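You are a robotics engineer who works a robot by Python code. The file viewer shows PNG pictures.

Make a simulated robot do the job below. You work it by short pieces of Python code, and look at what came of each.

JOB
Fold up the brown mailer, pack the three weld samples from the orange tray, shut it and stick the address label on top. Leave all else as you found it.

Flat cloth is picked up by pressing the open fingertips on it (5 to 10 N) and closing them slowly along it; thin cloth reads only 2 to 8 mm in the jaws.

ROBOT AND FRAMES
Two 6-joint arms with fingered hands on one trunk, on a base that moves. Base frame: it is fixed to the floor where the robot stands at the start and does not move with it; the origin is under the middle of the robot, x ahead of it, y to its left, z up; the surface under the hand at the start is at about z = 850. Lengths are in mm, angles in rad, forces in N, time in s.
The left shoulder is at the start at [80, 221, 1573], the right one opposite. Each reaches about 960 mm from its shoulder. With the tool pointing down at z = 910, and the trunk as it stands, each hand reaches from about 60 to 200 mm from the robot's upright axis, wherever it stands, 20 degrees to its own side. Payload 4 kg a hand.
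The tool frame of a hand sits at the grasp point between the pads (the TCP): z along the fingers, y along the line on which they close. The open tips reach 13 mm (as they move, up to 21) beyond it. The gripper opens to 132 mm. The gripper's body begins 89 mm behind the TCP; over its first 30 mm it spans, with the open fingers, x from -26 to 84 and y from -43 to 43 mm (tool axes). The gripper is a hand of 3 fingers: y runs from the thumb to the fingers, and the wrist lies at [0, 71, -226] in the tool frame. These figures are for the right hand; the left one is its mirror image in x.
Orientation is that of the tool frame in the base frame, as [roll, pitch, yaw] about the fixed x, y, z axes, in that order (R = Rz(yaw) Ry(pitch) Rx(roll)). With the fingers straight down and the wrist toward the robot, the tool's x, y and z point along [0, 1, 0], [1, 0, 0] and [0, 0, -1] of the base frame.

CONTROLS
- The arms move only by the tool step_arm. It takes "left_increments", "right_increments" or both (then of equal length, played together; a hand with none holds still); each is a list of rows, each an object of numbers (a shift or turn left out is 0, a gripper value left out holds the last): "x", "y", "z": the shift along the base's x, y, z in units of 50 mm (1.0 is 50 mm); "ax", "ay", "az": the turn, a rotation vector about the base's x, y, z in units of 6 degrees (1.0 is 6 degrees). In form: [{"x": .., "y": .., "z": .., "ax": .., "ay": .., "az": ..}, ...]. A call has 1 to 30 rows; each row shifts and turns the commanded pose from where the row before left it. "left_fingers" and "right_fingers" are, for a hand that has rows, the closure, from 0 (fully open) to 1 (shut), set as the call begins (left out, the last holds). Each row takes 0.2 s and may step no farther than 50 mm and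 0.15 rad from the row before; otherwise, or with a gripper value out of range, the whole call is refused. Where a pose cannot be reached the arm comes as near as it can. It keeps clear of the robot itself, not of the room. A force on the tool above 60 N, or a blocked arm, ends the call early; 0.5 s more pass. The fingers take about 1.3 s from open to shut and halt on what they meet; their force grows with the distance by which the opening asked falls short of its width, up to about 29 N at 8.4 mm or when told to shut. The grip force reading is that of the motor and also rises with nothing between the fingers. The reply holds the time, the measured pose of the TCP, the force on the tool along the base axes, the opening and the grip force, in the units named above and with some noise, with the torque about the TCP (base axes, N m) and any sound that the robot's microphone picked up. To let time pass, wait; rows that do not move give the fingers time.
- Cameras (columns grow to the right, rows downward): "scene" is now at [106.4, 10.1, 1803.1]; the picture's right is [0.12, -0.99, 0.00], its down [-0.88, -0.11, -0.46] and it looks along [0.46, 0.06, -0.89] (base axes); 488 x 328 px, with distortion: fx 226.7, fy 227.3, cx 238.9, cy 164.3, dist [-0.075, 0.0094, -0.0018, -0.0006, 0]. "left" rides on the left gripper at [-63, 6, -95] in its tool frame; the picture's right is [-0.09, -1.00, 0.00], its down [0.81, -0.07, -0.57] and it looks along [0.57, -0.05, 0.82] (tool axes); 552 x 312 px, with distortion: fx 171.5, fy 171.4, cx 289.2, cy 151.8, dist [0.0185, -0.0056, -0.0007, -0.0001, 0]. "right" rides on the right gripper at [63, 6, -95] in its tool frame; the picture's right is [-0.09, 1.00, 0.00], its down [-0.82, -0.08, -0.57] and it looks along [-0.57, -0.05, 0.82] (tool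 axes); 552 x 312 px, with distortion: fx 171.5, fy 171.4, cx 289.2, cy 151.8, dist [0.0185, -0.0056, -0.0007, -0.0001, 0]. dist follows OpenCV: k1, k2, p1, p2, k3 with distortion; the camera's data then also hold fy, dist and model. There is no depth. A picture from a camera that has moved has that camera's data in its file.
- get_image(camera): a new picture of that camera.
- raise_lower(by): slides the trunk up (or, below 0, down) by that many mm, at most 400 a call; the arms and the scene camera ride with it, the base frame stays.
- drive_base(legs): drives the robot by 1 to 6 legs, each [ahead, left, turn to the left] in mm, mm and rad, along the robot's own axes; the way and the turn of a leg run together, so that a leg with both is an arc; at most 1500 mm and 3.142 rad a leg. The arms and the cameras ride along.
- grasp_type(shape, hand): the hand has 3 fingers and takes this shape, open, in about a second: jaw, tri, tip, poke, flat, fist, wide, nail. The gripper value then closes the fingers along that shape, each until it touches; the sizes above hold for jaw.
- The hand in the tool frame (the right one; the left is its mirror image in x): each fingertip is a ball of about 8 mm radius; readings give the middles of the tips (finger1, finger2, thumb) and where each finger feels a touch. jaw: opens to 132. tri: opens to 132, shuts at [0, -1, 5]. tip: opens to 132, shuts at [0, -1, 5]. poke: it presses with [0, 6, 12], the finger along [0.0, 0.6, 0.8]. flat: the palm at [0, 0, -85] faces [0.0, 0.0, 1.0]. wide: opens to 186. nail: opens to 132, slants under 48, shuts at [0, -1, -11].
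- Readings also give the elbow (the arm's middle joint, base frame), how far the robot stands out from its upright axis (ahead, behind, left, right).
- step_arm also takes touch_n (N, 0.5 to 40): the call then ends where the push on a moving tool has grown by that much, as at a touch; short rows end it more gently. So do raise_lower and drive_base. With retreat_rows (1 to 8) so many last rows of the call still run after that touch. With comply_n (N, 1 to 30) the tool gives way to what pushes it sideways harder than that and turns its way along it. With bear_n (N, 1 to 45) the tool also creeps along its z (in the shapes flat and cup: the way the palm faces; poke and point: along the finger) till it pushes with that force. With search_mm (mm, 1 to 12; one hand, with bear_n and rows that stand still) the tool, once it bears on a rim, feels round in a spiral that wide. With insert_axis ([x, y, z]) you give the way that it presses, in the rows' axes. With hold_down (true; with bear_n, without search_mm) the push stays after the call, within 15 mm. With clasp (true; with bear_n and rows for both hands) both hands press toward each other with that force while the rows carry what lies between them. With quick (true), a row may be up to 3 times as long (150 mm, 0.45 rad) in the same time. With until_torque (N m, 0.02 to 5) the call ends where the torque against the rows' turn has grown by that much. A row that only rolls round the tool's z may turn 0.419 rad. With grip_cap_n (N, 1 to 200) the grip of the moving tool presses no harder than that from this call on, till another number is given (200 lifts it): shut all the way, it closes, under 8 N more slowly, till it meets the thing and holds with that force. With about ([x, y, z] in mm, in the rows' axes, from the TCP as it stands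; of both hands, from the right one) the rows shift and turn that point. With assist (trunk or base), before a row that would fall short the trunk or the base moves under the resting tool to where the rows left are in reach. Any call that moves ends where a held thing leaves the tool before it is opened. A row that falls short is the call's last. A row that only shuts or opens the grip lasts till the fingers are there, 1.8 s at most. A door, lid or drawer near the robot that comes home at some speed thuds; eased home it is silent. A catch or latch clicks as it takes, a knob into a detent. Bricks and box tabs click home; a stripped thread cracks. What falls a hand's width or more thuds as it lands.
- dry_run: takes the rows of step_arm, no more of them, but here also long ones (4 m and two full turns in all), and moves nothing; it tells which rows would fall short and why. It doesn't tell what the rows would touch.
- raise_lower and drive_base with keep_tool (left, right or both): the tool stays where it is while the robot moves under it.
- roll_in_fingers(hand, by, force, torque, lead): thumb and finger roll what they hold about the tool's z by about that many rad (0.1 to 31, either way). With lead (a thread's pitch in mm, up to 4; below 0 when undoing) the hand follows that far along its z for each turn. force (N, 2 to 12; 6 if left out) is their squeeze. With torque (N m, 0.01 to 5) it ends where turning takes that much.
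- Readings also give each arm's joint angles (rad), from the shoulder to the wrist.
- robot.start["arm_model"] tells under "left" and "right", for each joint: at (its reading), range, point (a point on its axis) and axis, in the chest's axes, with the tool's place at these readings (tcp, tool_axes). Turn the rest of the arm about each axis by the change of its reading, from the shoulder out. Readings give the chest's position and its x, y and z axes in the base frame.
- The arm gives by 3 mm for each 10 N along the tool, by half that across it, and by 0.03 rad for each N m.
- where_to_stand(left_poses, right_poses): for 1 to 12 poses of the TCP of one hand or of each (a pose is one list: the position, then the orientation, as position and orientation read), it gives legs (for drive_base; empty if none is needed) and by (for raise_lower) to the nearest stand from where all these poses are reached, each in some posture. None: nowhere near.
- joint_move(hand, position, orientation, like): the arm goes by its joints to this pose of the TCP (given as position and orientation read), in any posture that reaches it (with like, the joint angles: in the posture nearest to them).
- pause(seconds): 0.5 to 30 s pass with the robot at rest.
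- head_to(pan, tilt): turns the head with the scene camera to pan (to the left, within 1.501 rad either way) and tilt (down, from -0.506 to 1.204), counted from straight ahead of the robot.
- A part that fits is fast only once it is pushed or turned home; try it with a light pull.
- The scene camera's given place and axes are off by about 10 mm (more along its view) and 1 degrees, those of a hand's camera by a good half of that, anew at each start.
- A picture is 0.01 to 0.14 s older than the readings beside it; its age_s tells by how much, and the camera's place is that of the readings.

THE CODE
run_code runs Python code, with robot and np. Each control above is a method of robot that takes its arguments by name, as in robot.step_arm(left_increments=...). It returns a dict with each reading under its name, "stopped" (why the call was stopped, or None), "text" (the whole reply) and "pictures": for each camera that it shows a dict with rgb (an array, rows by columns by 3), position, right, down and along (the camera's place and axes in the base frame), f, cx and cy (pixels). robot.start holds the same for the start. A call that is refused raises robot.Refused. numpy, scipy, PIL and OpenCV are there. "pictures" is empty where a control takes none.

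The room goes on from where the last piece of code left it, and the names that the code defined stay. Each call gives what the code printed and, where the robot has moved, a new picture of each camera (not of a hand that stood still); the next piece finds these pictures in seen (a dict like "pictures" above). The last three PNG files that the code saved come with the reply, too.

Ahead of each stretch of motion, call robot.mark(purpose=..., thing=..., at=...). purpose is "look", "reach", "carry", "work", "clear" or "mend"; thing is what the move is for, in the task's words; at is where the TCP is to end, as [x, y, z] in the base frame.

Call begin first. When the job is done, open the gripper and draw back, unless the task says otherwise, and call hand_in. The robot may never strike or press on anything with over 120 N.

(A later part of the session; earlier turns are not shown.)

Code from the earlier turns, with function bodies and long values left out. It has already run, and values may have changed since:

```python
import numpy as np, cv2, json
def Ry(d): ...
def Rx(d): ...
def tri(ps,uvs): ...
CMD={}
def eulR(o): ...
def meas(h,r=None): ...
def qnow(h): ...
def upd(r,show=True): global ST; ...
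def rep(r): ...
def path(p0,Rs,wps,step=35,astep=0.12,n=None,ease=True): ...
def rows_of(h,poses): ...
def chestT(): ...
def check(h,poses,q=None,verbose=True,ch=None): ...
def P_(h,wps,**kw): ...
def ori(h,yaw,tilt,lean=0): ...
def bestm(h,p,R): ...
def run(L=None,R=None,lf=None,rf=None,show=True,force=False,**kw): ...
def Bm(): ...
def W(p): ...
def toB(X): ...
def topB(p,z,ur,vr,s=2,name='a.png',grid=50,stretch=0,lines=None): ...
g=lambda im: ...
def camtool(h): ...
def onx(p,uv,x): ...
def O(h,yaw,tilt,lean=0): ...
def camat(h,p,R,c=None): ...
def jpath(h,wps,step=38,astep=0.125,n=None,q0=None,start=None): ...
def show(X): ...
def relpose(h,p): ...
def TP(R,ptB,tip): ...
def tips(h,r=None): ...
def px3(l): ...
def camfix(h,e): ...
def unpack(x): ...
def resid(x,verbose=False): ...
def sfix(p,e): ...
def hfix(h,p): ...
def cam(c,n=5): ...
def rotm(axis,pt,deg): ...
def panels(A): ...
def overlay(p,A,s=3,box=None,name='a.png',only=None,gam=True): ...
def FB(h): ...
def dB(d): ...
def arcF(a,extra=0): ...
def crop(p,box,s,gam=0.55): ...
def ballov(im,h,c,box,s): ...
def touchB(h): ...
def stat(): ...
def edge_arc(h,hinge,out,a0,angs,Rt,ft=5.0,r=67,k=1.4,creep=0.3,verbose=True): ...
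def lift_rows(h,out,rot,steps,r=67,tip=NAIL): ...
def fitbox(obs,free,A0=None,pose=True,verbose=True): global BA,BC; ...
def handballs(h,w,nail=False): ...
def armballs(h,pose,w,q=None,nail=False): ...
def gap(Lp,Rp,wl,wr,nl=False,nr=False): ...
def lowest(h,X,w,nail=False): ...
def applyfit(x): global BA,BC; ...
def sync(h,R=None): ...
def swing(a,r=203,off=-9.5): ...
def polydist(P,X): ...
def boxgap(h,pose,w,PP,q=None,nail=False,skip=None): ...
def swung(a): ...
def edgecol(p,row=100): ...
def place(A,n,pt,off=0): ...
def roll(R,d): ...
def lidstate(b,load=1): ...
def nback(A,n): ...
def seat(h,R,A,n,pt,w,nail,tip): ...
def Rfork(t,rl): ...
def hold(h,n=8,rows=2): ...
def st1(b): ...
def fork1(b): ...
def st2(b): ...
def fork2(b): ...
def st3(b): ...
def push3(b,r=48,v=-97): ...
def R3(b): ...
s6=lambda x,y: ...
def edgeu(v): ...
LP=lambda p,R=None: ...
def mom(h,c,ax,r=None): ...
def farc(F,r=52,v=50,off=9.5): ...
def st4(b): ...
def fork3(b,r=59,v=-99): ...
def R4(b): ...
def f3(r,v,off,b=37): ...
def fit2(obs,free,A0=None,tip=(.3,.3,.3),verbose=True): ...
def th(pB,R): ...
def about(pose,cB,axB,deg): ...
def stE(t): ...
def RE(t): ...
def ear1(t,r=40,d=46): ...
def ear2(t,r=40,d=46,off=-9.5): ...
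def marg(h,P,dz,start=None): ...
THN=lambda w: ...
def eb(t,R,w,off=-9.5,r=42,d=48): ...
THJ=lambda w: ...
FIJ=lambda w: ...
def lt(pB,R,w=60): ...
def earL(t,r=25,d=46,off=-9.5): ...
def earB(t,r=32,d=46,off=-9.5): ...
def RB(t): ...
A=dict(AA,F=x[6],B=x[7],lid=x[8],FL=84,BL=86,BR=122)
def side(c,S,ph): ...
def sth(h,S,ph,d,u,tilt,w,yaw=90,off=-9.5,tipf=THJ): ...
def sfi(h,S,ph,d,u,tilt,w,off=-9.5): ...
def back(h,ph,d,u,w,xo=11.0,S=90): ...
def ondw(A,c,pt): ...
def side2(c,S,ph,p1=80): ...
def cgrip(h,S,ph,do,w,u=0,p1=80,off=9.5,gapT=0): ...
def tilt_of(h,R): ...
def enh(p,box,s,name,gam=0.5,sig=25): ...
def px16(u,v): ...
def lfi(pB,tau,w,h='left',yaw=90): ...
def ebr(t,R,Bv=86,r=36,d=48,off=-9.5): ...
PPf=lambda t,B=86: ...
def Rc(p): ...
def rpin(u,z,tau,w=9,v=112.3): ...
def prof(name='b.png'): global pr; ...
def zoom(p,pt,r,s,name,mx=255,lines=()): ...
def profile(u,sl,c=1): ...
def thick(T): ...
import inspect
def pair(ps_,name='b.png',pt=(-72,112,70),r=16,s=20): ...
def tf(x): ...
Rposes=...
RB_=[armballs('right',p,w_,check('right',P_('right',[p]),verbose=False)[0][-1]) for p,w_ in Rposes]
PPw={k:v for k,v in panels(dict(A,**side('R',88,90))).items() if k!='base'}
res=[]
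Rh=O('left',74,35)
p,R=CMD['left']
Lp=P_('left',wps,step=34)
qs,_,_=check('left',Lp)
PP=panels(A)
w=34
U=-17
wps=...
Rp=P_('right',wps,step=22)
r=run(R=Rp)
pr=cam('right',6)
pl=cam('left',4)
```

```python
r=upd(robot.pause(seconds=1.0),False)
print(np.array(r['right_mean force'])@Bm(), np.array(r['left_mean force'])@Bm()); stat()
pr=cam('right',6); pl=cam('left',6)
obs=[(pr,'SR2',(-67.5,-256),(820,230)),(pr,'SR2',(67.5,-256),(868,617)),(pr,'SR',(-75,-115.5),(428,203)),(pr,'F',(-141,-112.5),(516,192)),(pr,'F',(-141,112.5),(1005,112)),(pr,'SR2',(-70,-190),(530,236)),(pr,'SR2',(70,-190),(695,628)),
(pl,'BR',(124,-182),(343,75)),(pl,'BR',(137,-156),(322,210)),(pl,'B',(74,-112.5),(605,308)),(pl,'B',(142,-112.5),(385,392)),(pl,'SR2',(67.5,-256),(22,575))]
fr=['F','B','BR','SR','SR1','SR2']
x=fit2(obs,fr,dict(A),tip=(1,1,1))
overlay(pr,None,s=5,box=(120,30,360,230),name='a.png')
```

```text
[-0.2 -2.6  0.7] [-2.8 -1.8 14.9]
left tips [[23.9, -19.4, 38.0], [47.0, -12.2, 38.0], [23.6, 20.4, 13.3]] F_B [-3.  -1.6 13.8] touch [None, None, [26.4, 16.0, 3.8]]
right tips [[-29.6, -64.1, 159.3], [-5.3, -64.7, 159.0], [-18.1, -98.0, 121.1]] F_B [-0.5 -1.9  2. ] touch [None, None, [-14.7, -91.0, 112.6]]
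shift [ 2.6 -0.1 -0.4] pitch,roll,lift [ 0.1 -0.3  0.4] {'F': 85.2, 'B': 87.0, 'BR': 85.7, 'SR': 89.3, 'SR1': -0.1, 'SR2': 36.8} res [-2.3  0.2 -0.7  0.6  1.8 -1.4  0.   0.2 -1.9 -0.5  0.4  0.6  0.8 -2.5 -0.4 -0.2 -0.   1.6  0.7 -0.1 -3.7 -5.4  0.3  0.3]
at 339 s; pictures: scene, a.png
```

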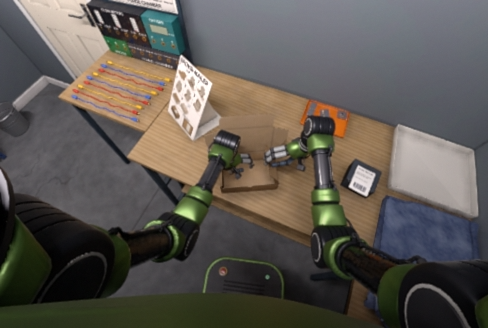

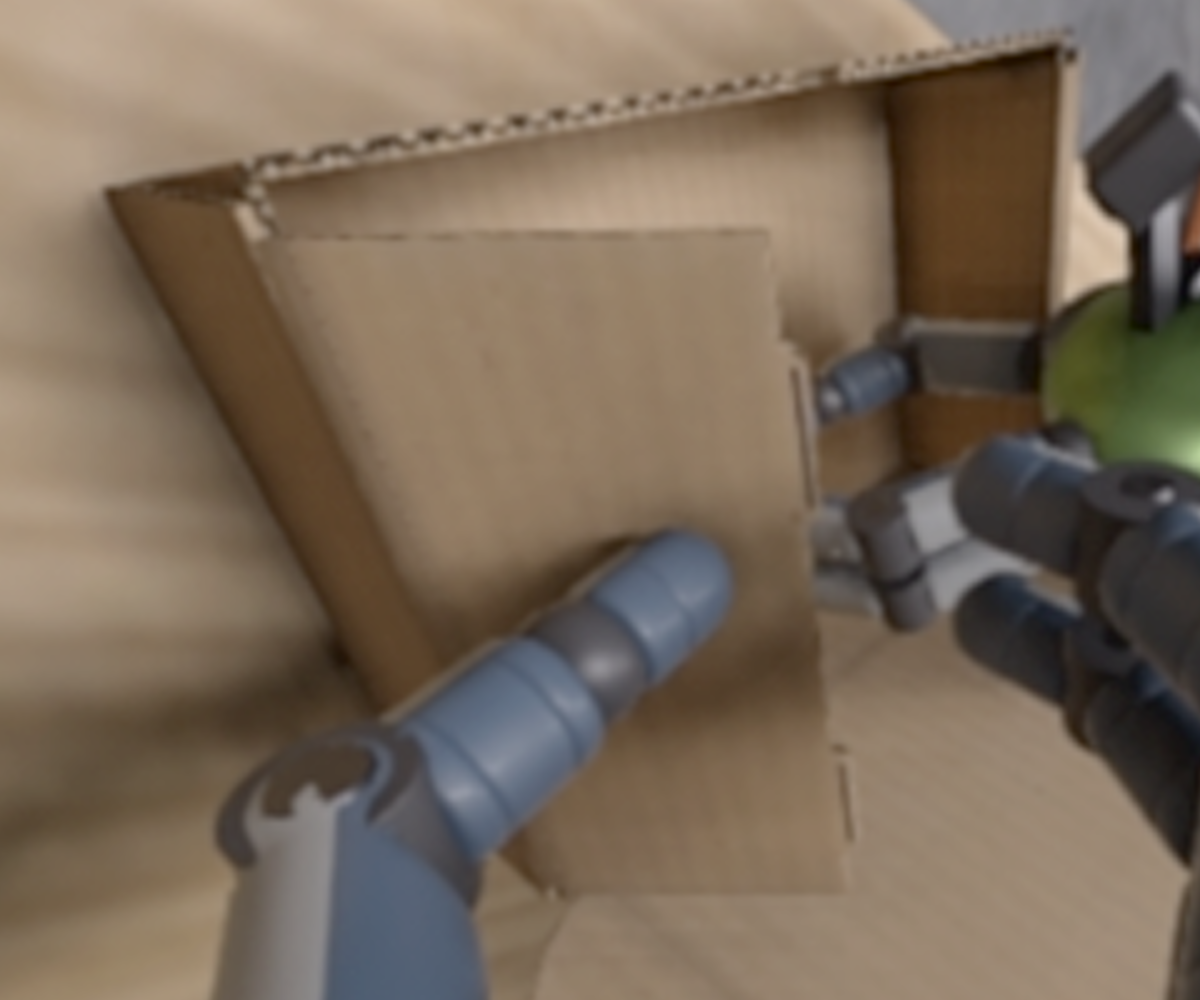

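```python
import math
def simfold(traj,par=None,log=False):
    """traj: list of (thumb xy, finger xy) in (inward from crease, z); returns states"""
    P=dict(MS=190,sbS=62,M1=170,sb1=29,mu=0.6,kt=1.0,kf=1.8,dx=0,dz=0,r=9.0); P.update(par or {})
    k=np.array([P['MS']/P['sbS'],P['M1']/P['sb1'],P['M1']/P['sb1']])*180/np.pi; My=np.array([P['MS'],P['M1'],P['M1']])
    q=np.radians([88.,18,19]); q0=np.array([q[0]-My[0]/k[0],0,0]); Ls=[68,6.5,68.5]
    anc=[None,None]; out=[]
    tr=np.array(traj,float)+[P['dx'],P['dz']]
    def geo(q):
        a=np.cumsum(q); D=np.c_[-np.cos(a),np.sin(a)]; J=np.vstack([[0,1.5],np.array([0,1.5])+np.cumsum(D*np.array(Ls)[:,None],0)]); return D,J
    for i in range(len(tr)):
        a0=tr[max(i-1,0)]; nsub=max(1,int(np.abs(tr[i]-a0).max()/0.4)) if i else 30
        for s in range(nsub):
            B=a0+(tr[i]-a0)*(s+1)/nsub
            for it in range(4):
                D,J=geo(q); tau=-k*(q-q0); H=np.diag(k+300.); info=[]
                if q[0]>np.radians(90.3): tau[0]-=2e5*(q[0]-np.radians(90.3)); H[0,0]+=2e5
                for b,kk in ((0,P['kt']),(1,P['kf'])):
                    best=None
                    for j in range(3):
                        t=min(max((B[b]-J[j])@D[j],0),Ls[j]); c=J[j]+t*D[j]; dd=np.linalg.norm(B[b]-c)
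                        if best is None or dd<best[0]: best=(dd,j,t,c)
                    dd,j,t,c=best; side_=np.array([-D[j][1],D[j][0]])  # outer face normal
                    n=(B[b]-c)/max(dd,1e-6); pen=P['r']+1.0-dd
                    if anc[b] is not None and n@side_<0 and 0<t<Ls[j]: n=-n; pen=P['r']+1.0+dd
                    if pen<=0: anc[b]=None; info.append((0,j,t,0)); continue
                    tt=np.array([-n[1],n[0]]); Fn=kk*pen; sarc=sum(Ls[:j])+t
                    if anc[b] is None: anc[b]=sarc
                    Ft=kk*(sarc-anc[b]); st=True
                    if abs(Ft)>P['mu']*Fn: Ft=math.copysign(P['mu']*Fn,Ft); anc[b]=sarc-Ft/kk; st=False
                    F=-n*Fn+D[j]*Ft
                    Jc=np.array([[ (c-J[m])[1],-(c-J[m])[0]] if m<=j else [0,0] for m in range(3)])
                    tau+=Jc@F; H+=kk*Jc@Jc.T; info.append((Fn,j,t,np.sign(n@side_)))
                q=q+np.linalg.solve(H,tau)
                e=q-q0; q0=q-np.clip(e,-My/k,My/k)
        out.append((np.degrees(q[0]),np.degrees(q[1]+q[2]),info))
        if log: print(i,'S %.0f ph %.0f'%out[-1][:2],'T F=%.1f seg%d d=%.0f side%d'%info[0],'| Fi F=%.1f seg%d d=%.0f side%d'%info[1],tr[i].round(0).tolist())
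    return out
def tf2(T,tau,w): T=np.array(T,float); return (T,T+(w+17)*np.array([np.cos(np.radians(tau)),np.sin(np.radians(tau))]))
def onin(S,ph,d,off=10):
    X=place(side('R',S,ph),'SR2',(0,-(190+d)),-off); return np.array([X[1]+115.5,X[2]])
def onout(S,do,off=10):
    X=place(side('R',S,90),'SR',(0,-(115.5+do)),-off); return np.array([X[1]+115.5,X[2]])
def dense(K,w,n=3):
    K=np.array(K,float); out=[tf2(K[0,:2],K[0,2],w)]
    for a,b in zip(K,K[1:]):
        for t in np.linspace(0,1,n+1)[1:]: c=a+(b-a)*t; out.append(tf2(c[:2],c[2],w))
    return out
K=[(17.5,119,50),(*onin(89,60,45),58),(*onin(90,55,30),66),(*onin(91,45,14),68),(-6,72,64),(-9,58,56),(-9,55,40),(-9,54,20),(-9,52,2)]
print(np.round(K,0))
import time; t0=time.time(); o=simfold(dense(K,34),log=True); print(time.time()-t0)
```

```text
[[ 18. 119.  50.]
 [ 35. 106.  58.]
 [ 22. 100.  66.]
 [  7.  92.  68.]
 [ -6.  72.  64.]
 [ -9.  58.  56.]
 [ -9.  55.  40.]
 [ -9.  54.  20.]
 [ -9.  52.   2.]]
0 S 26 ph 0 T F=0.0 seg0 d=36 side0 | Fi F=0.0 seg0 d=23 side0 [[18.0, 119.0], [50.0, 158.0]]
1 S 26 ph 0 T F=0.0 seg0 d=29 side0 | Fi F=0.0 seg0 d=19 side0 [[23.0, 115.0], [54.0, 155.0]]
2 S 26 ph 0 T F=0.0 seg0 d=21 side0 | Fi F=0.0 seg0 d=14 side0 [[29.0, 111.0], [58.0, 153.0]]
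3 S 26 ph 0 T F=0.0 seg0 d=14 side0 | Fi F=0.0 seg0 d=9 side0 [[35.0, 106.0], [62.0, 150.0]]
4 S 26 ph 0 T F=0.0 seg0 d=17 side0 | Fi F=0.0 seg0 d=14 side0 [[31.0, 104.0], [56.0, 149.0]]
5 S 26 ph 0 T F=0.0 seg0 d=20 side0 | Fi F=0.0 seg0 d=20 side0 [[26.0, 102.0], [49.0, 148.0]]
6 S 26 ph 0 T F=0.0 seg0 d=24 side0 | Fi F=0.0 seg0 d=25 side0 [[22.0, 100.0], [43.0, 147.0]]
7 S 26 ph 0 T F=0.0 seg0 d=27 side0 | Fi F=0.0 seg0 d=29 side0 [[17.0, 97.0], [37.0, 144.0]]
8 S 26 ph 0 T F=0.0 seg0 d=30 side0 | Fi F=0.0 seg0 d=33 side0 [[12.0, 95.0], [32.0, 142.0]]
9 S 26 ph 0 T F=0.0 seg0 d=33 side0 | Fi F=0.0 seg0 d=37 side0 [[7.0, 92.0], [26.0, 139.0]]
10 S 26 ph 0 T F=0.0 seg0 d=34 side0 | Fi F=0.0 seg0 d=37 side0 [[3.0, 85.0], [23.0, 132.0]]
11 S 26 ph 0 T F=0.0 seg0 d=35 side0 | Fi F=0.0 seg0 d=37 side0 [[-2.0, 79.0], [20.0, 125.0]]
12 S 26 ph 0 T F=0.0 seg0 d=36 side0 | Fi F=0.0 seg0 d=36 side0 [[-6.0, 72.0], [16.0, 118.0]]
13 S 26 ph 0 T F=0.0 seg0 d=35 side0 | Fi F=0.0 seg0 d=33 side0 [[-7.0, 67.0], [17.0, 112.0]]
14 S 26 ph 0 T F=0.0 seg0 d=34 side0 | Fi F=0.0 seg0 d=29 side0 [[-8.0, 63.0], [19.0, 106.0]]
15 S 26 ph 0 T F=0.0 seg0 d=33 side0 | Fi F=0.0 seg0 d=26 side0 [[-9.0, 58.0], [20.0, 100.0]]
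16 S 26 ph 0 T F=0.0 seg0 d=32 side0 | Fi F=0.0 seg0 d=21 side0 [[-9.0, 57.0], [23.0, 96.0]]
17 S 26 ph 0 T F=0.0 seg0 d=32 side0 | Fi F=0.0 seg0 d=16 side0 [[-9.0, 56.0], [27.0, 92.0]]
18 S 26 ph 0 T F=0.0 seg0 d=32 side0 | Fi F=0.0 seg0 d=11 side0 [[-9.0, 55.0], [30.0, 88.0]]
19 S 26 ph 0 T F=0.0 seg0 d=31 side0 | Fi F=0.0 seg0 d=5 side0 [[-9.0, 55.0], [34.0, 83.0]]
20 S 26 ph 0 T F=0.0 seg0 d=31 side0 | Fi F=0.0 seg0 d=0 side0 [[-9.0, 54.0], [37.0, 77.0]]
21 S 26 ph 0 T F=0.0 seg0 d=31 side0 | Fi F=0.0 seg0 d=0 side0 [[-9.0, 54.0], [39.0, 71.0]]
22 S 26 ph 0 T F=0.0 seg0 d=31 side0 | Fi F=0.0 seg0 d=0 side0 [[-9.0, 53.0], [40.0, 66.0]]
23 S 26 ph 0 T F=0.0 seg0 d=31 side0 | Fi F=0.0 seg0 d=0 side0 [[-9.0, 53.0], [42.0, 60.0]]
24 S 26 ph 0 T F=0.0 seg0 d=30 side0 | Fi F=0.0 seg0 d=0 side0 [[-9.0, 52.0], [42.0, 54.0]]
0.6398696899414062
at 339 s; pictures: none, as the robot has not moved
```

```python
src=inspect.getsource(simfold).replace("q=q+np.linalg.solve(H,tau)","dq=np.linalg.solve(H,tau); q=q+dq*min(1,0.004/max(np.abs(dq).max(),1e-9))")
exec(src)
K=[(19.5,117,50),(*onin(89,60,45),58),(*onin(90,55,30),66),(*onin(91,45,14),68),(-6,72,64),(-9,58,56),(-9,55,40),(-9,54,20),(-9,52,2)]
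o=simfold(dense(K,34),log=True)
```

```text
0 S 90 ph 34 T F=2.1 seg2 d=44 side1 | Fi F=0.0 seg2 d=68 side0 [[20.0, 117.0], [52.0, 156.0]]
1 S 90 ph 41 T F=2.6 seg2 d=43 side1 | Fi F=0.0 seg2 d=68 side0 [[25.0, 113.0], [56.0, 154.0]]
2 S 90 ph 47 T F=3.0 seg2 d=43 side1 | Fi F=0.0 seg2 d=68 side0 [[30.0, 110.0], [59.0, 152.0]]
3 S 90 ph 54 T F=3.4 seg2 d=44 side1 | Fi F=0.0 seg2 d=68 side0 [[35.0, 106.0], [62.0, 150.0]]
4 S 90 ph 52 T F=3.7 seg2 d=40 side1 | Fi F=0.0 seg2 d=68 side0 [[31.0, 104.0], [56.0, 149.0]]
5 S 90 ph 50 T F=3.9 seg2 d=35 side1 | Fi F=0.0 seg2 d=68 side0 [[26.0, 102.0], [49.0, 148.0]]
6 S 90 ph 47 T F=4.2 seg2 d=30 side1 | Fi F=0.0 seg2 d=68 side0 [[22.0, 100.0], [43.0, 147.0]]
7 S 90 ph 44 T F=4.6 seg2 d=25 side1 | Fi F=0.0 seg2 d=68 side0 [[17.0, 97.0], [37.0, 144.0]]
8 S 90 ph 39 T F=4.9 seg2 d=21 side1 | Fi F=0.0 seg2 d=68 side0 [[12.0, 95.0], [32.0, 142.0]]
9 S 90 ph 32 T F=5.0 seg2 d=16 side1 | Fi F=0.0 seg2 d=66 side0 [[7.0, 92.0], [26.0, 139.0]]
10 S 90 ph 29 T F=5.5 seg2 d=8 side1 | Fi F=0.4 seg2 d=59 side1 [[3.0, 85.0], [23.0, 132.0]]
11 S 90 ph 29 T F=5.0 seg2 d=1 side1 | Fi F=1.3 seg2 d=51 side1 [[-2.0, 79.0], [20.0, 125.0]]
12 S 90 ph 30 T F=3.1 seg1 d=1 side1 | Fi F=1.9 seg2 d=43 side1 [[-6.0, 72.0], [16.0, 118.0]]
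13 S 90 ph 35 T F=2.6 seg0 d=66 side1 | Fi F=2.5 seg2 d=38 side1 [[-7.0, 67.0], [17.0, 112.0]]
14 S 90 ph 40 T F=1.6 seg0 d=61 side1 | Fi F=3.3 seg2 d=33 side1 [[-8.0, 63.0], [19.0, 106.0]]
15 S 90 ph 47 T F=0.7 seg0 d=56 side1 | Fi F=4.5 seg2 d=29 side1 [[-9.0, 58.0], [20.0, 100.0]]
16 S 90 ph 56 T F=0.7 seg0 d=55 side1 | Fi F=5.4 seg2 d=28 side1 [[-9.0, 57.0], [23.0, 96.0]]
17 S 90 ph 66 T F=0.8 seg0 d=54 side1 | Fi F=5.7 seg2 d=28 side1 [[-9.0, 56.0], [27.0, 92.0]]
18 S 90 ph 75 T F=1.3 seg0 d=54 side1 | Fi F=5.5 seg2 d=28 side1 [[-9.0, 55.0], [30.0, 88.0]]
19 S 90 ph 85 T F=1.1 seg0 d=53 side1 | Fi F=5.0 seg2 d=29 side1 [[-9.0, 55.0], [34.0, 83.0]]
20 S 90 ph 93 T F=0.7 seg0 d=53 side1 | Fi F=4.8 seg2 d=30 side1 [[-9.0, 54.0], [37.0, 77.0]]
21 S 90 ph 102 T F=0.7 seg0 d=52 side1 | Fi F=4.4 seg2 d=31 side1 [[-9.0, 54.0], [39.0, 71.0]]
22 S 90 ph 110 T F=0.7 seg0 d=52 side1 | Fi F=4.2 seg2 d=33 side1 [[-9.0, 53.0], [40.0, 66.0]]
23 S 90 ph 117 T F=0.7 seg0 d=51 side1 | Fi F=4.0 seg2 d=35 side1 [[-9.0, 53.0], [42.0, 60.0]]
24 S 90 ph 124 T F=0.7 seg0 d=50 side1 | Fi F=3.8 seg2 d=37 side1 [[-9.0, 52.0], [42.0, 54.0]]
at 339 s; pictures: none, as the robot has not moved
```

```python
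import itertools
def test(K,w=34):
    worst=[]; 
    for dx,dz,mu,sb in itertools.product((-4,3),(-2,2),(0.35,0.7),(24,36)):
        tr=dense(K,w,4); o=simfold(tr,dict(dx=dx,dz=dz,mu=mu,sb1=sb))
        first=[(i,x[2][1]) for i,x in enumerate(o) if x[2][1][0]>0][0]
        worst.append((dx,dz,mu,sb,round(first[1][2]),round(max(x[2][0][0] for x in o),1),round(max(x[2][1][0] for x in o),1),round(min(x[0] for x in o)),round(o[-1][0]),round(o[-1][1]),round(o[-1][2][1][2])))
    for x in worst: print(x)
K1=[(19.5,117,50),(*onin(89,62,45),56),(*onin(89,82,44),58),(*onin(89,70,28),64),(*onin(89,52,12),66),(-7,73,63),(-10,60,54),(-9.5,57,40),(-9.5,55,20),(-9.5,53,2)]
print(np.round(K1)); test(K1)
K2=[(19.5,117,50),(*onin(89,55,44),60),(*onin(90,52,30),70),(*onin(90,42,14),72),(-7,73,66),(-10,60,55),(-9.5,57,40),(-9.5,55,20),(-9.5,53,2)]
print(np.round(K2)); test(K2)
```

```text
[[ 20. 117.  50.]
 [ 37. 105.  56.]
 [ 45.  91.  58.]
 [ 25.  94.  64.]
 [  5.  90.  66.]
 [ -7.  73.  63.]
 [-10.  60.  54.]
 [-10.  57.  40.]
 [-10.  55.  20.]
 [-10.  53.   2.]]
Traceback (most recent call last):
  File "code219", line 10, in <module>
    print(np.round(K1)); test(K1)
                         ~~~~^^^^
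  File "code219", line 6, in test
    first=[(i,x[2][1]) for i,x in enumerate(o) if x[2][1][0]>0][0]
          ~~~~~~~~~~~~~~~~~~~~~~~~~~~~~~~~~~~~~~~~~~~~~~~~~~~~~^^^
IndexError: list index out of range
at 339 s; pictures: none, as the robot has not moved
```

```python
def test(K,w=34,dxs=(-4,-1,3)):
    for dx,mu,sb in itertools.product(dxs,(0.35,0.7),(24,36)):
        tr=dense(K,w,4); o=simfold(tr,dict(dx=dx,mu=mu,sb1=sb))
        f=[(i,x[2][1]) for i,x in enumerate(o) if x[2][1][0]>0]
        print((dx,mu,sb),'first',f and (f[0][0],round(f[0][1][2]),f[0][1][3]),'maxF',round(max(x[2][0][0] for x in o),1),round(max(x[2][1][0] for x in o),1),'minS',round(min(x[0] for x in o)),'end',round(o[-1][0]),round(o[-1][1]),round(o[-1][2][1][2]))
test(K1); print()
K2=[(19.5,117,50),(*onin(89,55,44),60),(*onin(90,52,30),70),(*onin(90,42,14),72),(-7,73,66),(-10,60,55),(-9.5,57,40),(-9.5,55,20),(-9.5,53,2)]
test(K2)
```

```text
(-4, 0.35, 24) first [] maxF 5.1 0 minS 37 end 37 140 68
(-4, 0.35, 36) first [] maxF 3.9 0 minS 31 end 31 141 68
(-4, 0.7, 24) first [] maxF 3.8 0 minS 28 end 28 139 68
(-4, 0.7, 36) first [] maxF 3.6 0 minS 28 end 28 141 68
(-1, 0.35, 24) first [] maxF 3.8 0 minS 33 end 33 140 68
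(-1, 0.35, 36) first [] maxF 3.7 0 minS 31 end 31 141 68
(-1, 0.7, 24) first [] maxF 3.6 0 minS 30 end 30 140 68
(-1, 0.7, 36) first [] maxF 3.5 0 minS 30 end 30 141 68
(3, 0.35, 24) first [] maxF 3.4 0 minS 33 end 33 141 68
(3, 0.35, 36) first [] maxF 3.4 0 minS 32 end 32 142 68
(3, 0.7, 24) first [] maxF 3.4 0 minS 31 end 31 141 68
(3, 0.7, 36) first [] maxF 3.4 0 minS 32 end 32 142 68

(-4, 0.35, 24) first (12, 66, np.float64(1.0)) maxF 4.5 6.4 minS 85 end 85 126 39
(-4, 0.35, 36) first (12, 66, np.float64(1.0)) maxF 3.3 6.0 minS 84 end 84 128 39
(-4, 0.7, 24) first (12, 66, np.float64(1.0)) maxF 4.5 7.9 minS 88 end 89 126 34
(-4, 0.7, 36) first [] maxF 3.7 0 minS 28 end 28 141 68
(-1, 0.35, 24) first (13, 61, np.float64(1.0)) maxF 4.7 5.7 minS 88 end 88 124 38
(-1, 0.35, 36) first (13, 61, np.float64(1.0)) maxF 3.9 5.4 minS 88 end 88 125 39
(-1, 0.7, 24) first (13, 61, np.float64(1.0)) maxF 4.8 6.8 minS 88 end 90 123 35
(-1, 0.7, 36) first [] maxF 3.6 0 minS 30 end 30 141 68
(3, 0.35, 24) first (14, 56, np.float64(1.0)) maxF 6.0 5.0 minS 90 end 90 121 39
(3, 0.35, 36) first (14, 56, np.float64(1.0)) maxF 6.1 4.8 minS 88 end 90 122 40
(3, 0.7, 24) first (14, 56, np.float64(1.0)) maxF 6.0 5.1 minS 90 end 90 121 39
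(3, 0.7, 36) first [] maxF 3.4 0 minS 31 end 31 142 68
at 339 s; pictures: none, as the robot has not moved
```

```python
def test(K,w=34,dxs=(-3,0,3)):
    for dx,(mu,sb) in itertools.product(dxs,((0.4,26),(0.6,29),(0.7,33))):
        tr=dense(K,w,4); o=simfold(tr,dict(dx=dx,mu=mu,sb1=sb))
        f=[(i,x[2][1],x) for i,x in enumerate(o) if x[2][1][0]>0]
        print((dx,mu,sb),'first',f and (f[0][0],round(f[0][1][2]),int(f[0][1][3]),round(f[0][2][0]),round(f[0][2][1])),'maxF',round(max(x[2][0][0] for x in o),1),round(max(x[2][1][0] for x in o),1),'minS',round(min(x[0] for x in o)),'end',round(o[-1][0]),round(o[-1][1]),round(o[-1][2][1][2]))
K3=[(19.5,117,50),(*onin(90,42,38),62),(*onin(90,42,26),70),(*onin(90,38,12),73),(-7,73,70),(-10,60,60),(-9.5,57,42),(-9.5,55,20),(-9.5,53,2)]
print(np.round(K3).tolist()); test(K3)
K4=[(19.5,117,50),(*onin(90,44,38),62),(*onin(91,45,26),70),(*onin(92,42,12),72),(-5,73,70),(-9,60,60),(-9.5,57,42),(-9.5,55,20),(-9.5,53,2)]
print(np.round(K4).tolist()); test(K4)
```

```text
[[20.0, 117.0, 50.0], [20.0, 110.0, 62.0], [12.0, 101.0, 70.0], [2.0, 91.0, 73.0], [-7.0, 73.0, 70.0], [-10.0, 60.0, 60.0], [-10.0, 57.0, 42.0], [-10.0, 55.0, 20.0], [-10.0, 53.0, 2.0]]
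(-3, 0.4, 26) first (11, 67, 1, 90, 21) maxF 3.5 6.3 minS 86 end 86 126 39
(-3, 0.6, 29) first (11, 67, 1, 90, 21) maxF 3.3 6.9 minS 87 end 87 126 38
(-3, 0.7, 33) first [] maxF 3.8 0 minS 30 end 30 141 68
(0, 0.4, 26) first (13, 60, 1, 90, 22) maxF 4.3 5.4 minS 89 end 89 123 38
(0, 0.6, 29) first (13, 60, 1, 90, 22) maxF 4.0 5.6 minS 88 end 90 123 37
(0, 0.7, 33) first [] maxF 3.6 0 minS 30 end 30 141 68
(3, 0.4, 26) first (13, 60, 1, 90, 24) maxF 6.0 5.0 minS 90 end 90 121 39
(3, 0.6, 29) first (14, 55, 1, 90, 24) maxF 5.8 5.1 minS 88 end 90 121 39
(3, 0.7, 33) first [] maxF 3.5 0 minS 31 end 31 142 68
[[20.0, 117.0, 50.0], [22.0, 109.0, 62.0], [16.0, 100.0, 70.0], [6.0, 91.0, 72.0], [-5.0, 73.0, 70.0], [-9.0, 60.0, 60.0], [-10.0, 57.0, 42.0], [-10.0, 55.0, 20.0], [-10.0, 53.0, 2.0]]
(-3, 0.4, 26) first (13, 60, 1, 90, 23) maxF 4.7 6.1 minS 86 end 86 126 39
(-3, 0.6, 29) first (13, 60, 1, 90, 23) maxF 4.5 6.8 minS 87 end 87 126 38
(-3, 0.7, 33) first [] maxF 3.8 0 minS 29 end 29 141 68
(0, 0.4, 26) first (13, 60, 1, 90, 25) maxF 6.4 5.4 minS 89 end 89 123 38
(0, 0.6, 29) first (14, 55, 1, 90, 25) maxF 6.2 5.5 minS 88 end 90 123 37
(0, 0.7, 33) first [] maxF 3.6 0 minS 30 end 30 141 68
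(3, 0.4, 26) first (14, 56, 1, 90, 28) maxF 8.1 5.0 minS 90 end 90 121 39
(3, 0.6, 29) first (14, 56, 1, 90, 28) maxF 8.1 5.0 minS 88 end 90 121 39
(3, 0.7, 33) first [] maxF 3.5 0 minS 31 end 31 142 68
at 339 s; pictures: none, as the robot has not moved
```

```python
applyfit([2.0,0,-0.3])
def rth(u,x,z,tau,w=34): return lt((u,-115.5+x,z),O('right',90,tau),w)
print(toB(CMD['right'][0]+CMD['right'][1]@THJ(34)))
wps=[rth(-23,20,114,58),rth(-30,20.5,108,65),rth(-37,15,100,70),rth(-44,8,93,72)]
Rp=P_('right',wps,step=14,astep=0.1)
print(len(Rp)); check('right',Rp); print(gap(None,Rp,28,34))
robot.mark(purpose='work',thing="roll the right inner wall over",at=Rp[-1][0].round().tolist())
r=run(R=Rp)
stat()
pr=cam('right',6); pl=cam('left',4)
A.update(side('R',90,30))
overlay(pr,A,s=3,name='a.png'); overlay(pl,A,s=3,name='b.png')
```

```text
[-18.5 -99.  118.2]
5
right n 5 min margin 0.26 bad [] q [0.08, 0.24, 1.27, 0.53, -1.67, -1.84]
[76, 78, 81, 86, 92]
t=340.8 stop=None
 l p=[492.1, 227.2, 879.3] F=[-0.9, -3.0, 14.0] T=[0.06, 0.18, 0.02] w=27.9 g=0.1
 r p=[503.8, 95.6, 971.0] F=[1.2, -0.7, 4.2] T=[-0.02, -0.02, 0.02] w=33.4 g=0.0
  left_still pressing with: 14
  left_touch: [None, None, [-0.3, -24.4, 14.3]]
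  right_touch: [None, None, [0.6, -25.8, 14.3]]
  right joints allow a turn about the tool's z of: [0.524, -1.047]
   right off [-1.5 -2.3  2. ] rot [ 0.5 -0.3  0.2]
left tips [[22.0, -19.2, 37.8], [45.1, -11.9, 37.8], [21.5, 20.6, 13.1]] F_B [-2.6 -1.8 14. ] touch [None, None, [23.8, 16.4, 3.8]]
right tips [[-58.4, -91.3, 143.6], [-34.1, -91.7, 143.2], [-46.0, -109.2, 97.6]] F_B [ 0.5 -1.3  4.2] touch [None, None, [-47.0, -98.6, 92.2]]
at 341 s; pictures: scene, right, a.png, b.png
```

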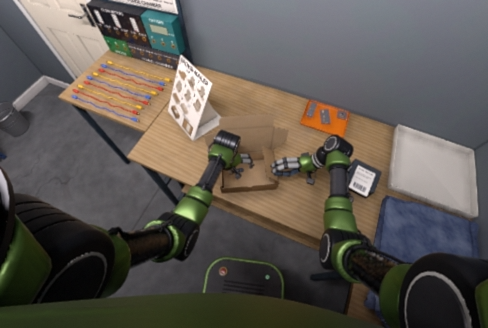

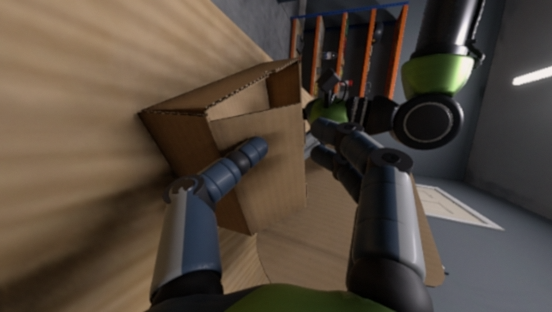

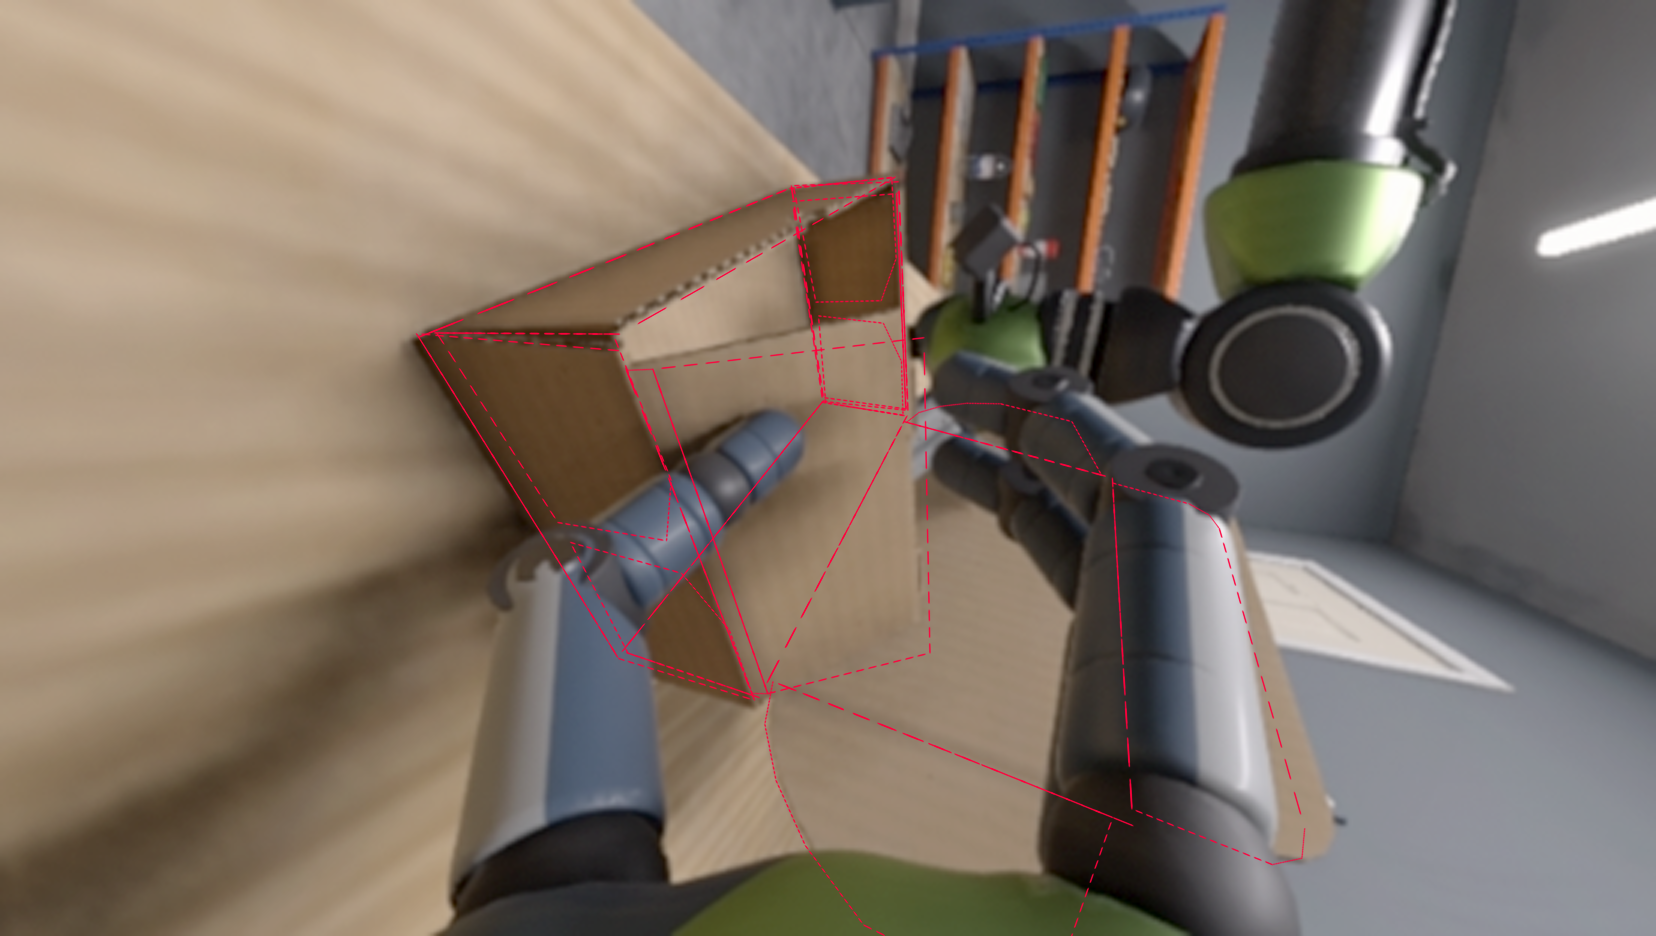

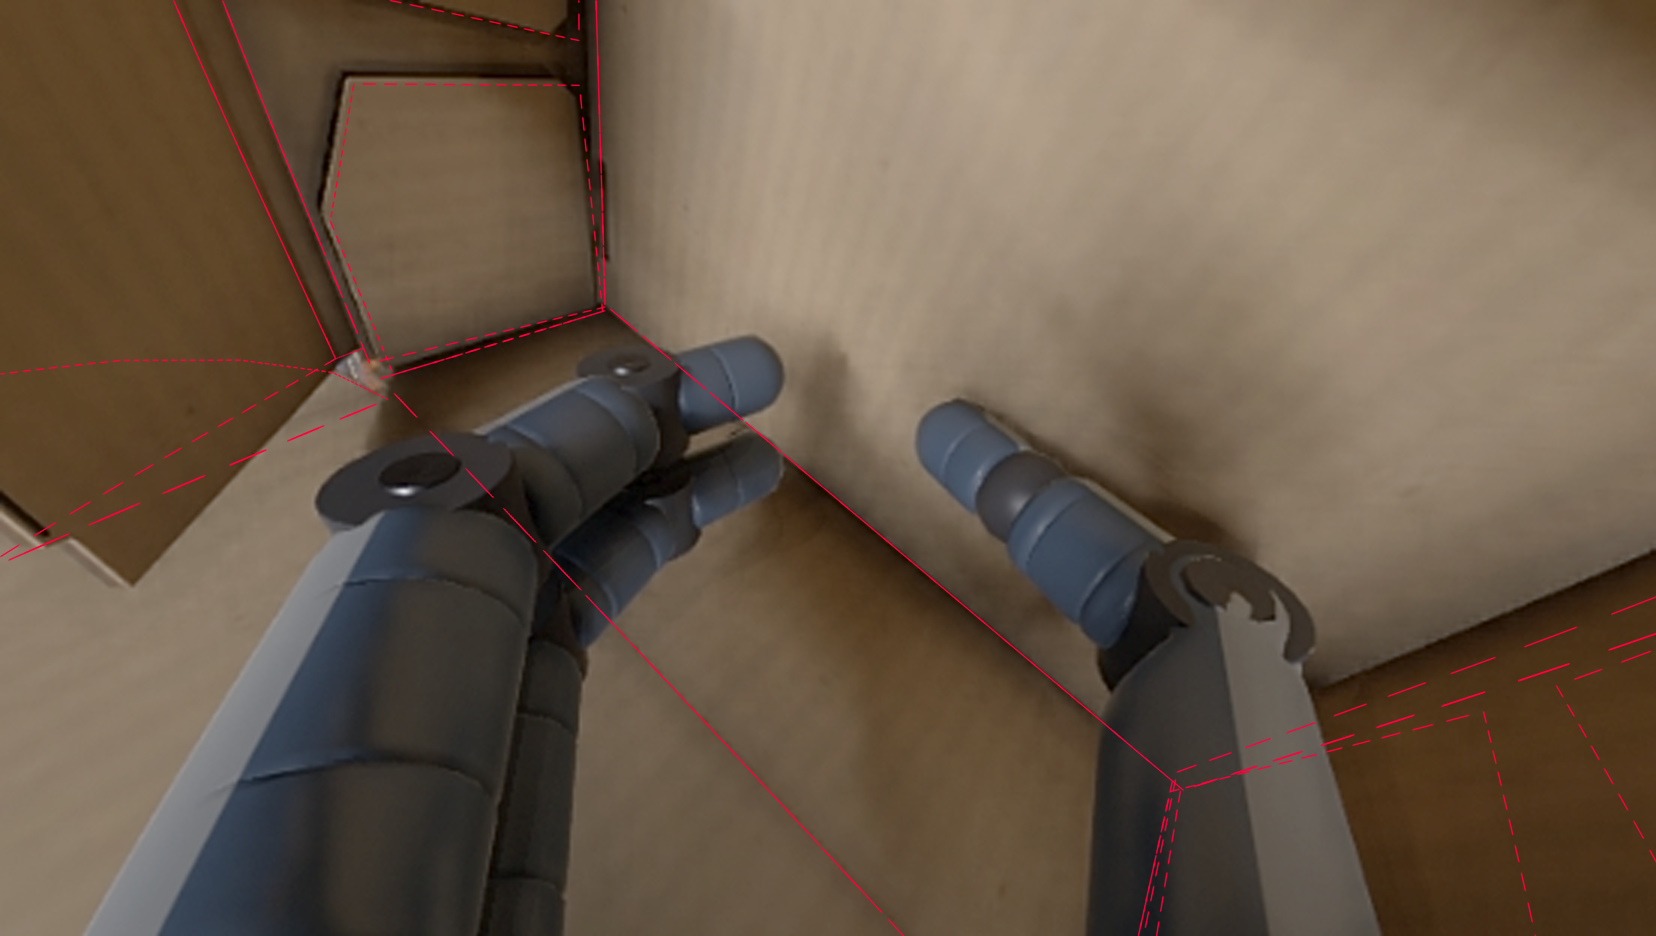

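```python
wps=[rth(-41,1.5,85,71),rth(-37,-5,73,68),rth(-36,-8.5,58,60)]
Rp=P_('right',wps,step=11,astep=0.1)
print(len(Rp)); check('right',Rp)
robot.mark(purpose='work',thing="roll the right inner wall over",at=Rp[-1][0].round().tolist())
r=run(R=Rp)
stat()
pr=cam('right',6); pl=cam('left',4)
A.update(side('R',90,42))
overlay(pr,A,s=3,name='a.png'); overlay(pl,A,s=3,name='b.png')
```

```text
4
right n 4 min margin 0.36 bad [] q [0.03, 0.24, 1.27, 0.34, -1.59, -1.81]
t=342.3 stop=None
 l p=[491.9, 227.3, 879.6] F=[1.5, -0.6, 11.6] T=[0.08, 0.11, -0.02] w=27.8 g=0.0
 r p=[517.7, 90.3, 940.2] F=[-3.1, -6.6, 27.0] T=[-0.16, 0.2, 0.04] w=28.9 g=0.1
  left_still pressing with: 14
  left_touch: [None, None, [-2.5, -24.8, 14.7]]
  right_touch: [None, None, [5.3, -11.5, 9.2]]
  right joints allow a turn about the tool's z of: [0.873, -1.047]
   right off [-0.9 -4.   7.6] rot [0.4 0.1 0.4]
left tips [[21.9, -19.0, 38.1], [44.9, -11.7, 38.2], [21.5, 20.8, 13.4]] F_B [ 0.8 -1.4 11.6] touch [None, None, [21.7, 16.1, 3.5]]
right tips [[-50.9, -99.9, 109.6], [-26.6, -100.3, 109.3], [-38.7, -124.6, 80.2]] F_B [-6.6 -3.1 27. ] touch [None, None, [-44.5, -115.0, 75.7]]
at 342 s; pictures: scene, right, a.png, b.png
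```

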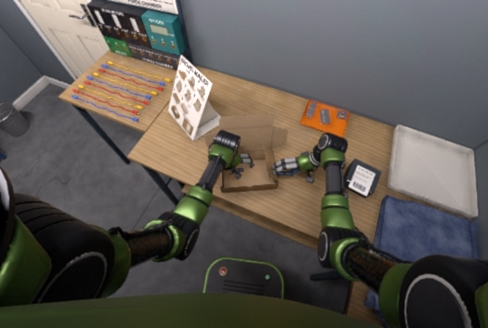

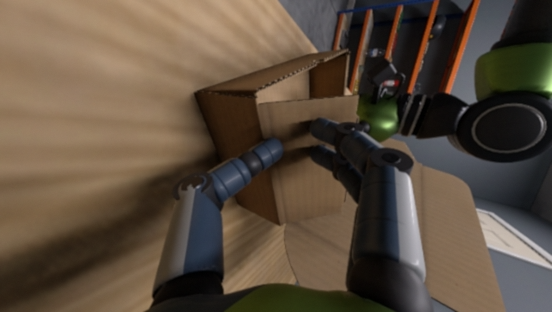

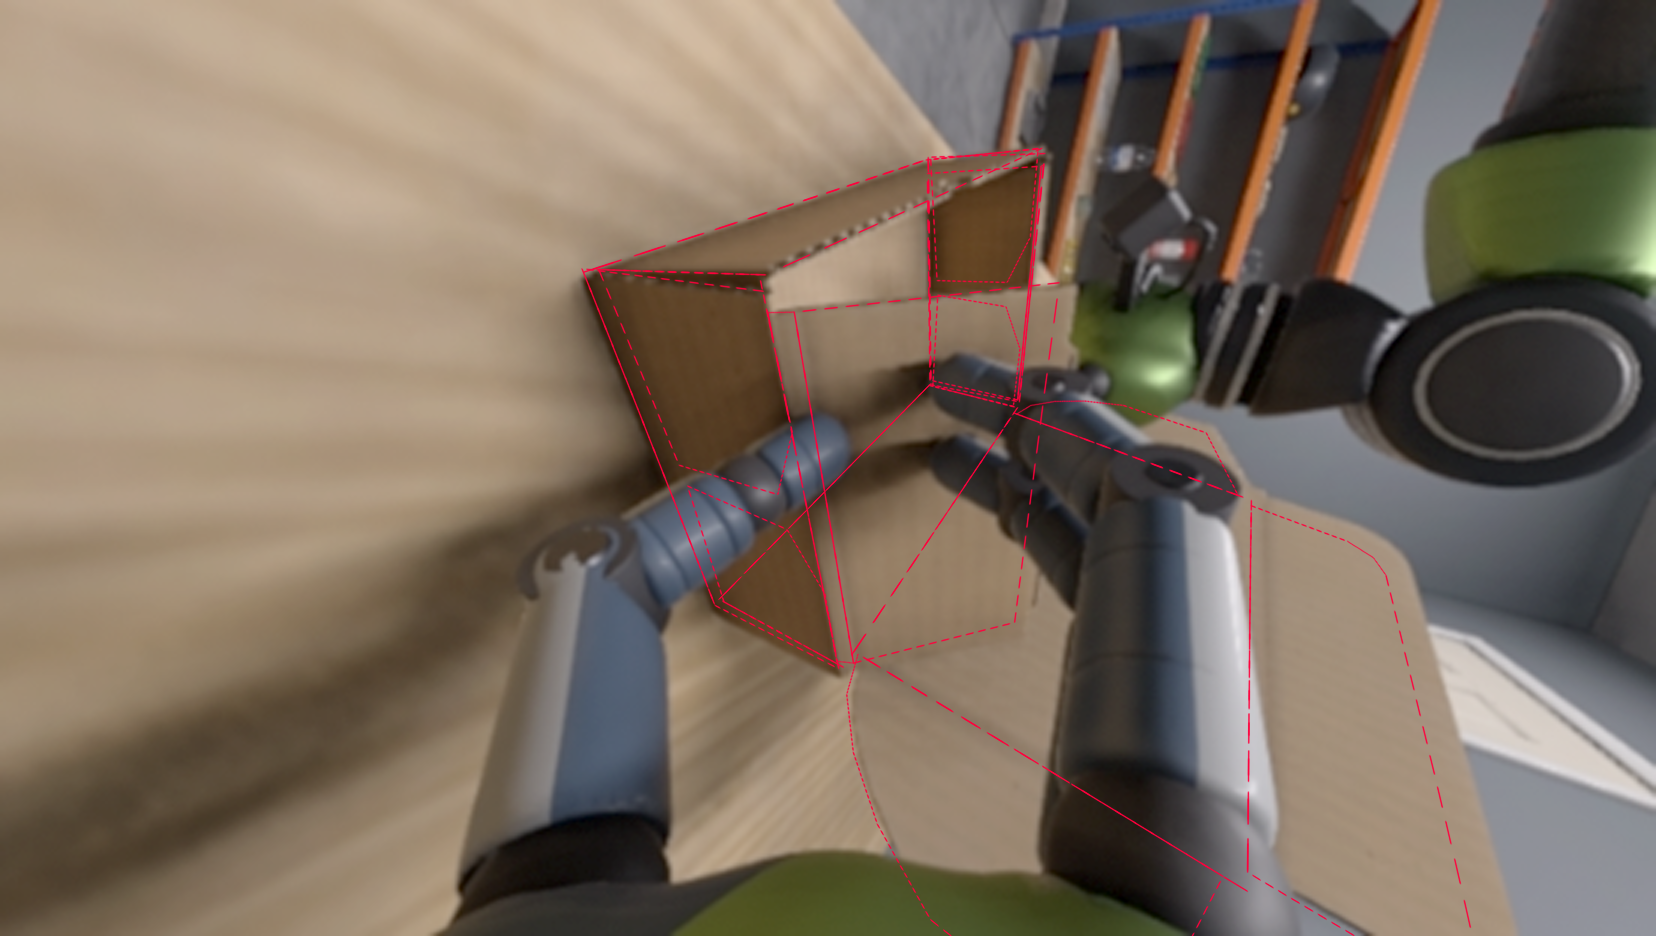

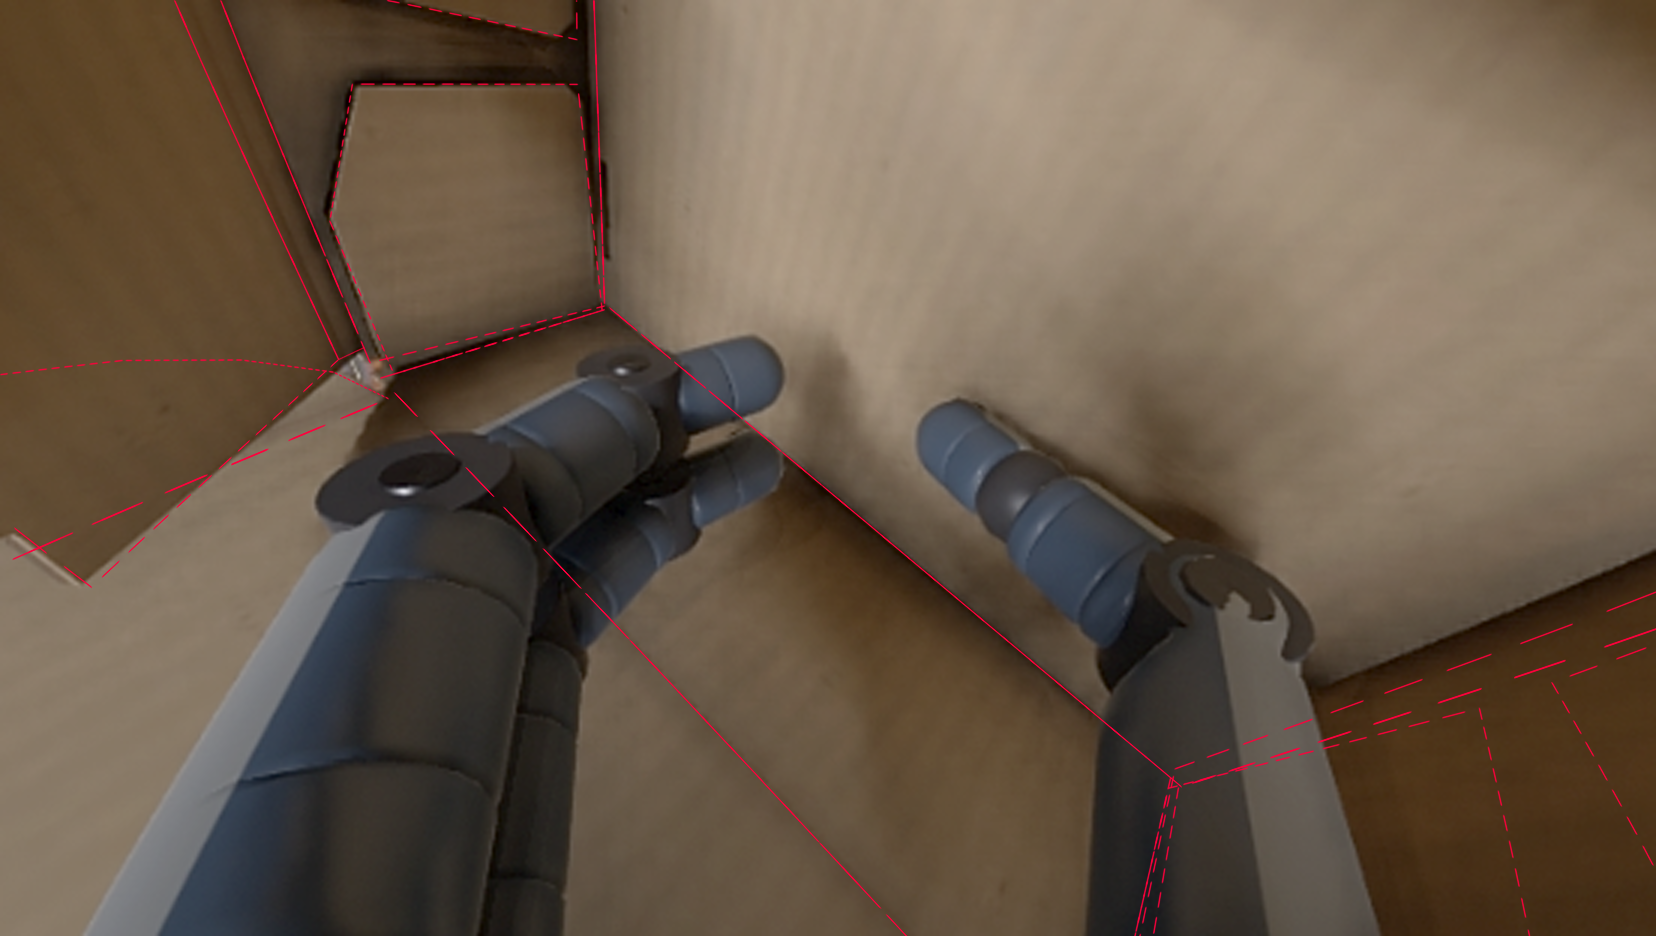

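```python
def rfi(u,xz,tau,w): return lfi((u,-115.5+xz[0],xz[1]),tau,w,'right')
U=-38
wps=[rfi(U,(22,110),48,34),rfi(U,onin(90,56,41),31,34)]
Rp=P_('right',wps,step=14,astep=0.12)
print(len(Rp)); check('right',Rp); print(gap(None,Rp,28,34))
robot.mark(purpose='mend',thing="take the thumb off the right wall's spine",at=Rp[-1][0].round().tolist())
r=run(R=Rp)
stat()
pr=cam('right',6); pl=cam('left',4)
A.update(side('R',90,56))
overlay(pr,A,s=3,name='a.png')
```

```text
5
right n 5 min margin 0.27 bad [] q [-0.21, 0.2, 1.53, -0.16, -1.74, -1.59]
[82, 81, 78, 75, 72]
t=344.0 stop=None
 l p=[492.1, 227.5, 879.3] F=[-0.4, -0.8, 14.5] T=[0.04, 0.16, 0.01] w=28.5 g=0.1
 r p=[511.8, 96.5, 947.4] F=[1.3, -1.8, 1.7] T=[0.04, -0.01, 0.04] w=34.3 g=0.1
  left_still pressing with: 14
  left_touch: [None, None, [-1.0, -25.4, 13.9]]
  right_touch: [[8.9, 23.9, 13.8], [-13.1, 22.8, 13.7], None]
  right joints allow a turn about the tool's z of: [0.349, -1.396]
   right off [-1.  -1.7  0.1] rot [0.1 0.2 0.2]
left tips [[22.2, -19.0, 37.7], [45.2, -11.7, 37.8], [21.7, 20.9, 13.2]] F_B [-0.8 -0.4 14.5] touch [None, None, [23.1, 17.5, 3.6]]
right tips [[-52.2, -85.9, 105.3], [-27.5, -85.8, 105.5], [-39.5, -128.3, 80.5]] F_B [-0.1 -2.2  1.7] touch [[-48.8, -81.2, 98.1], [-26.8, -82.1, 97.6], None]
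at 344 s; pictures: scene, right, a.png
```

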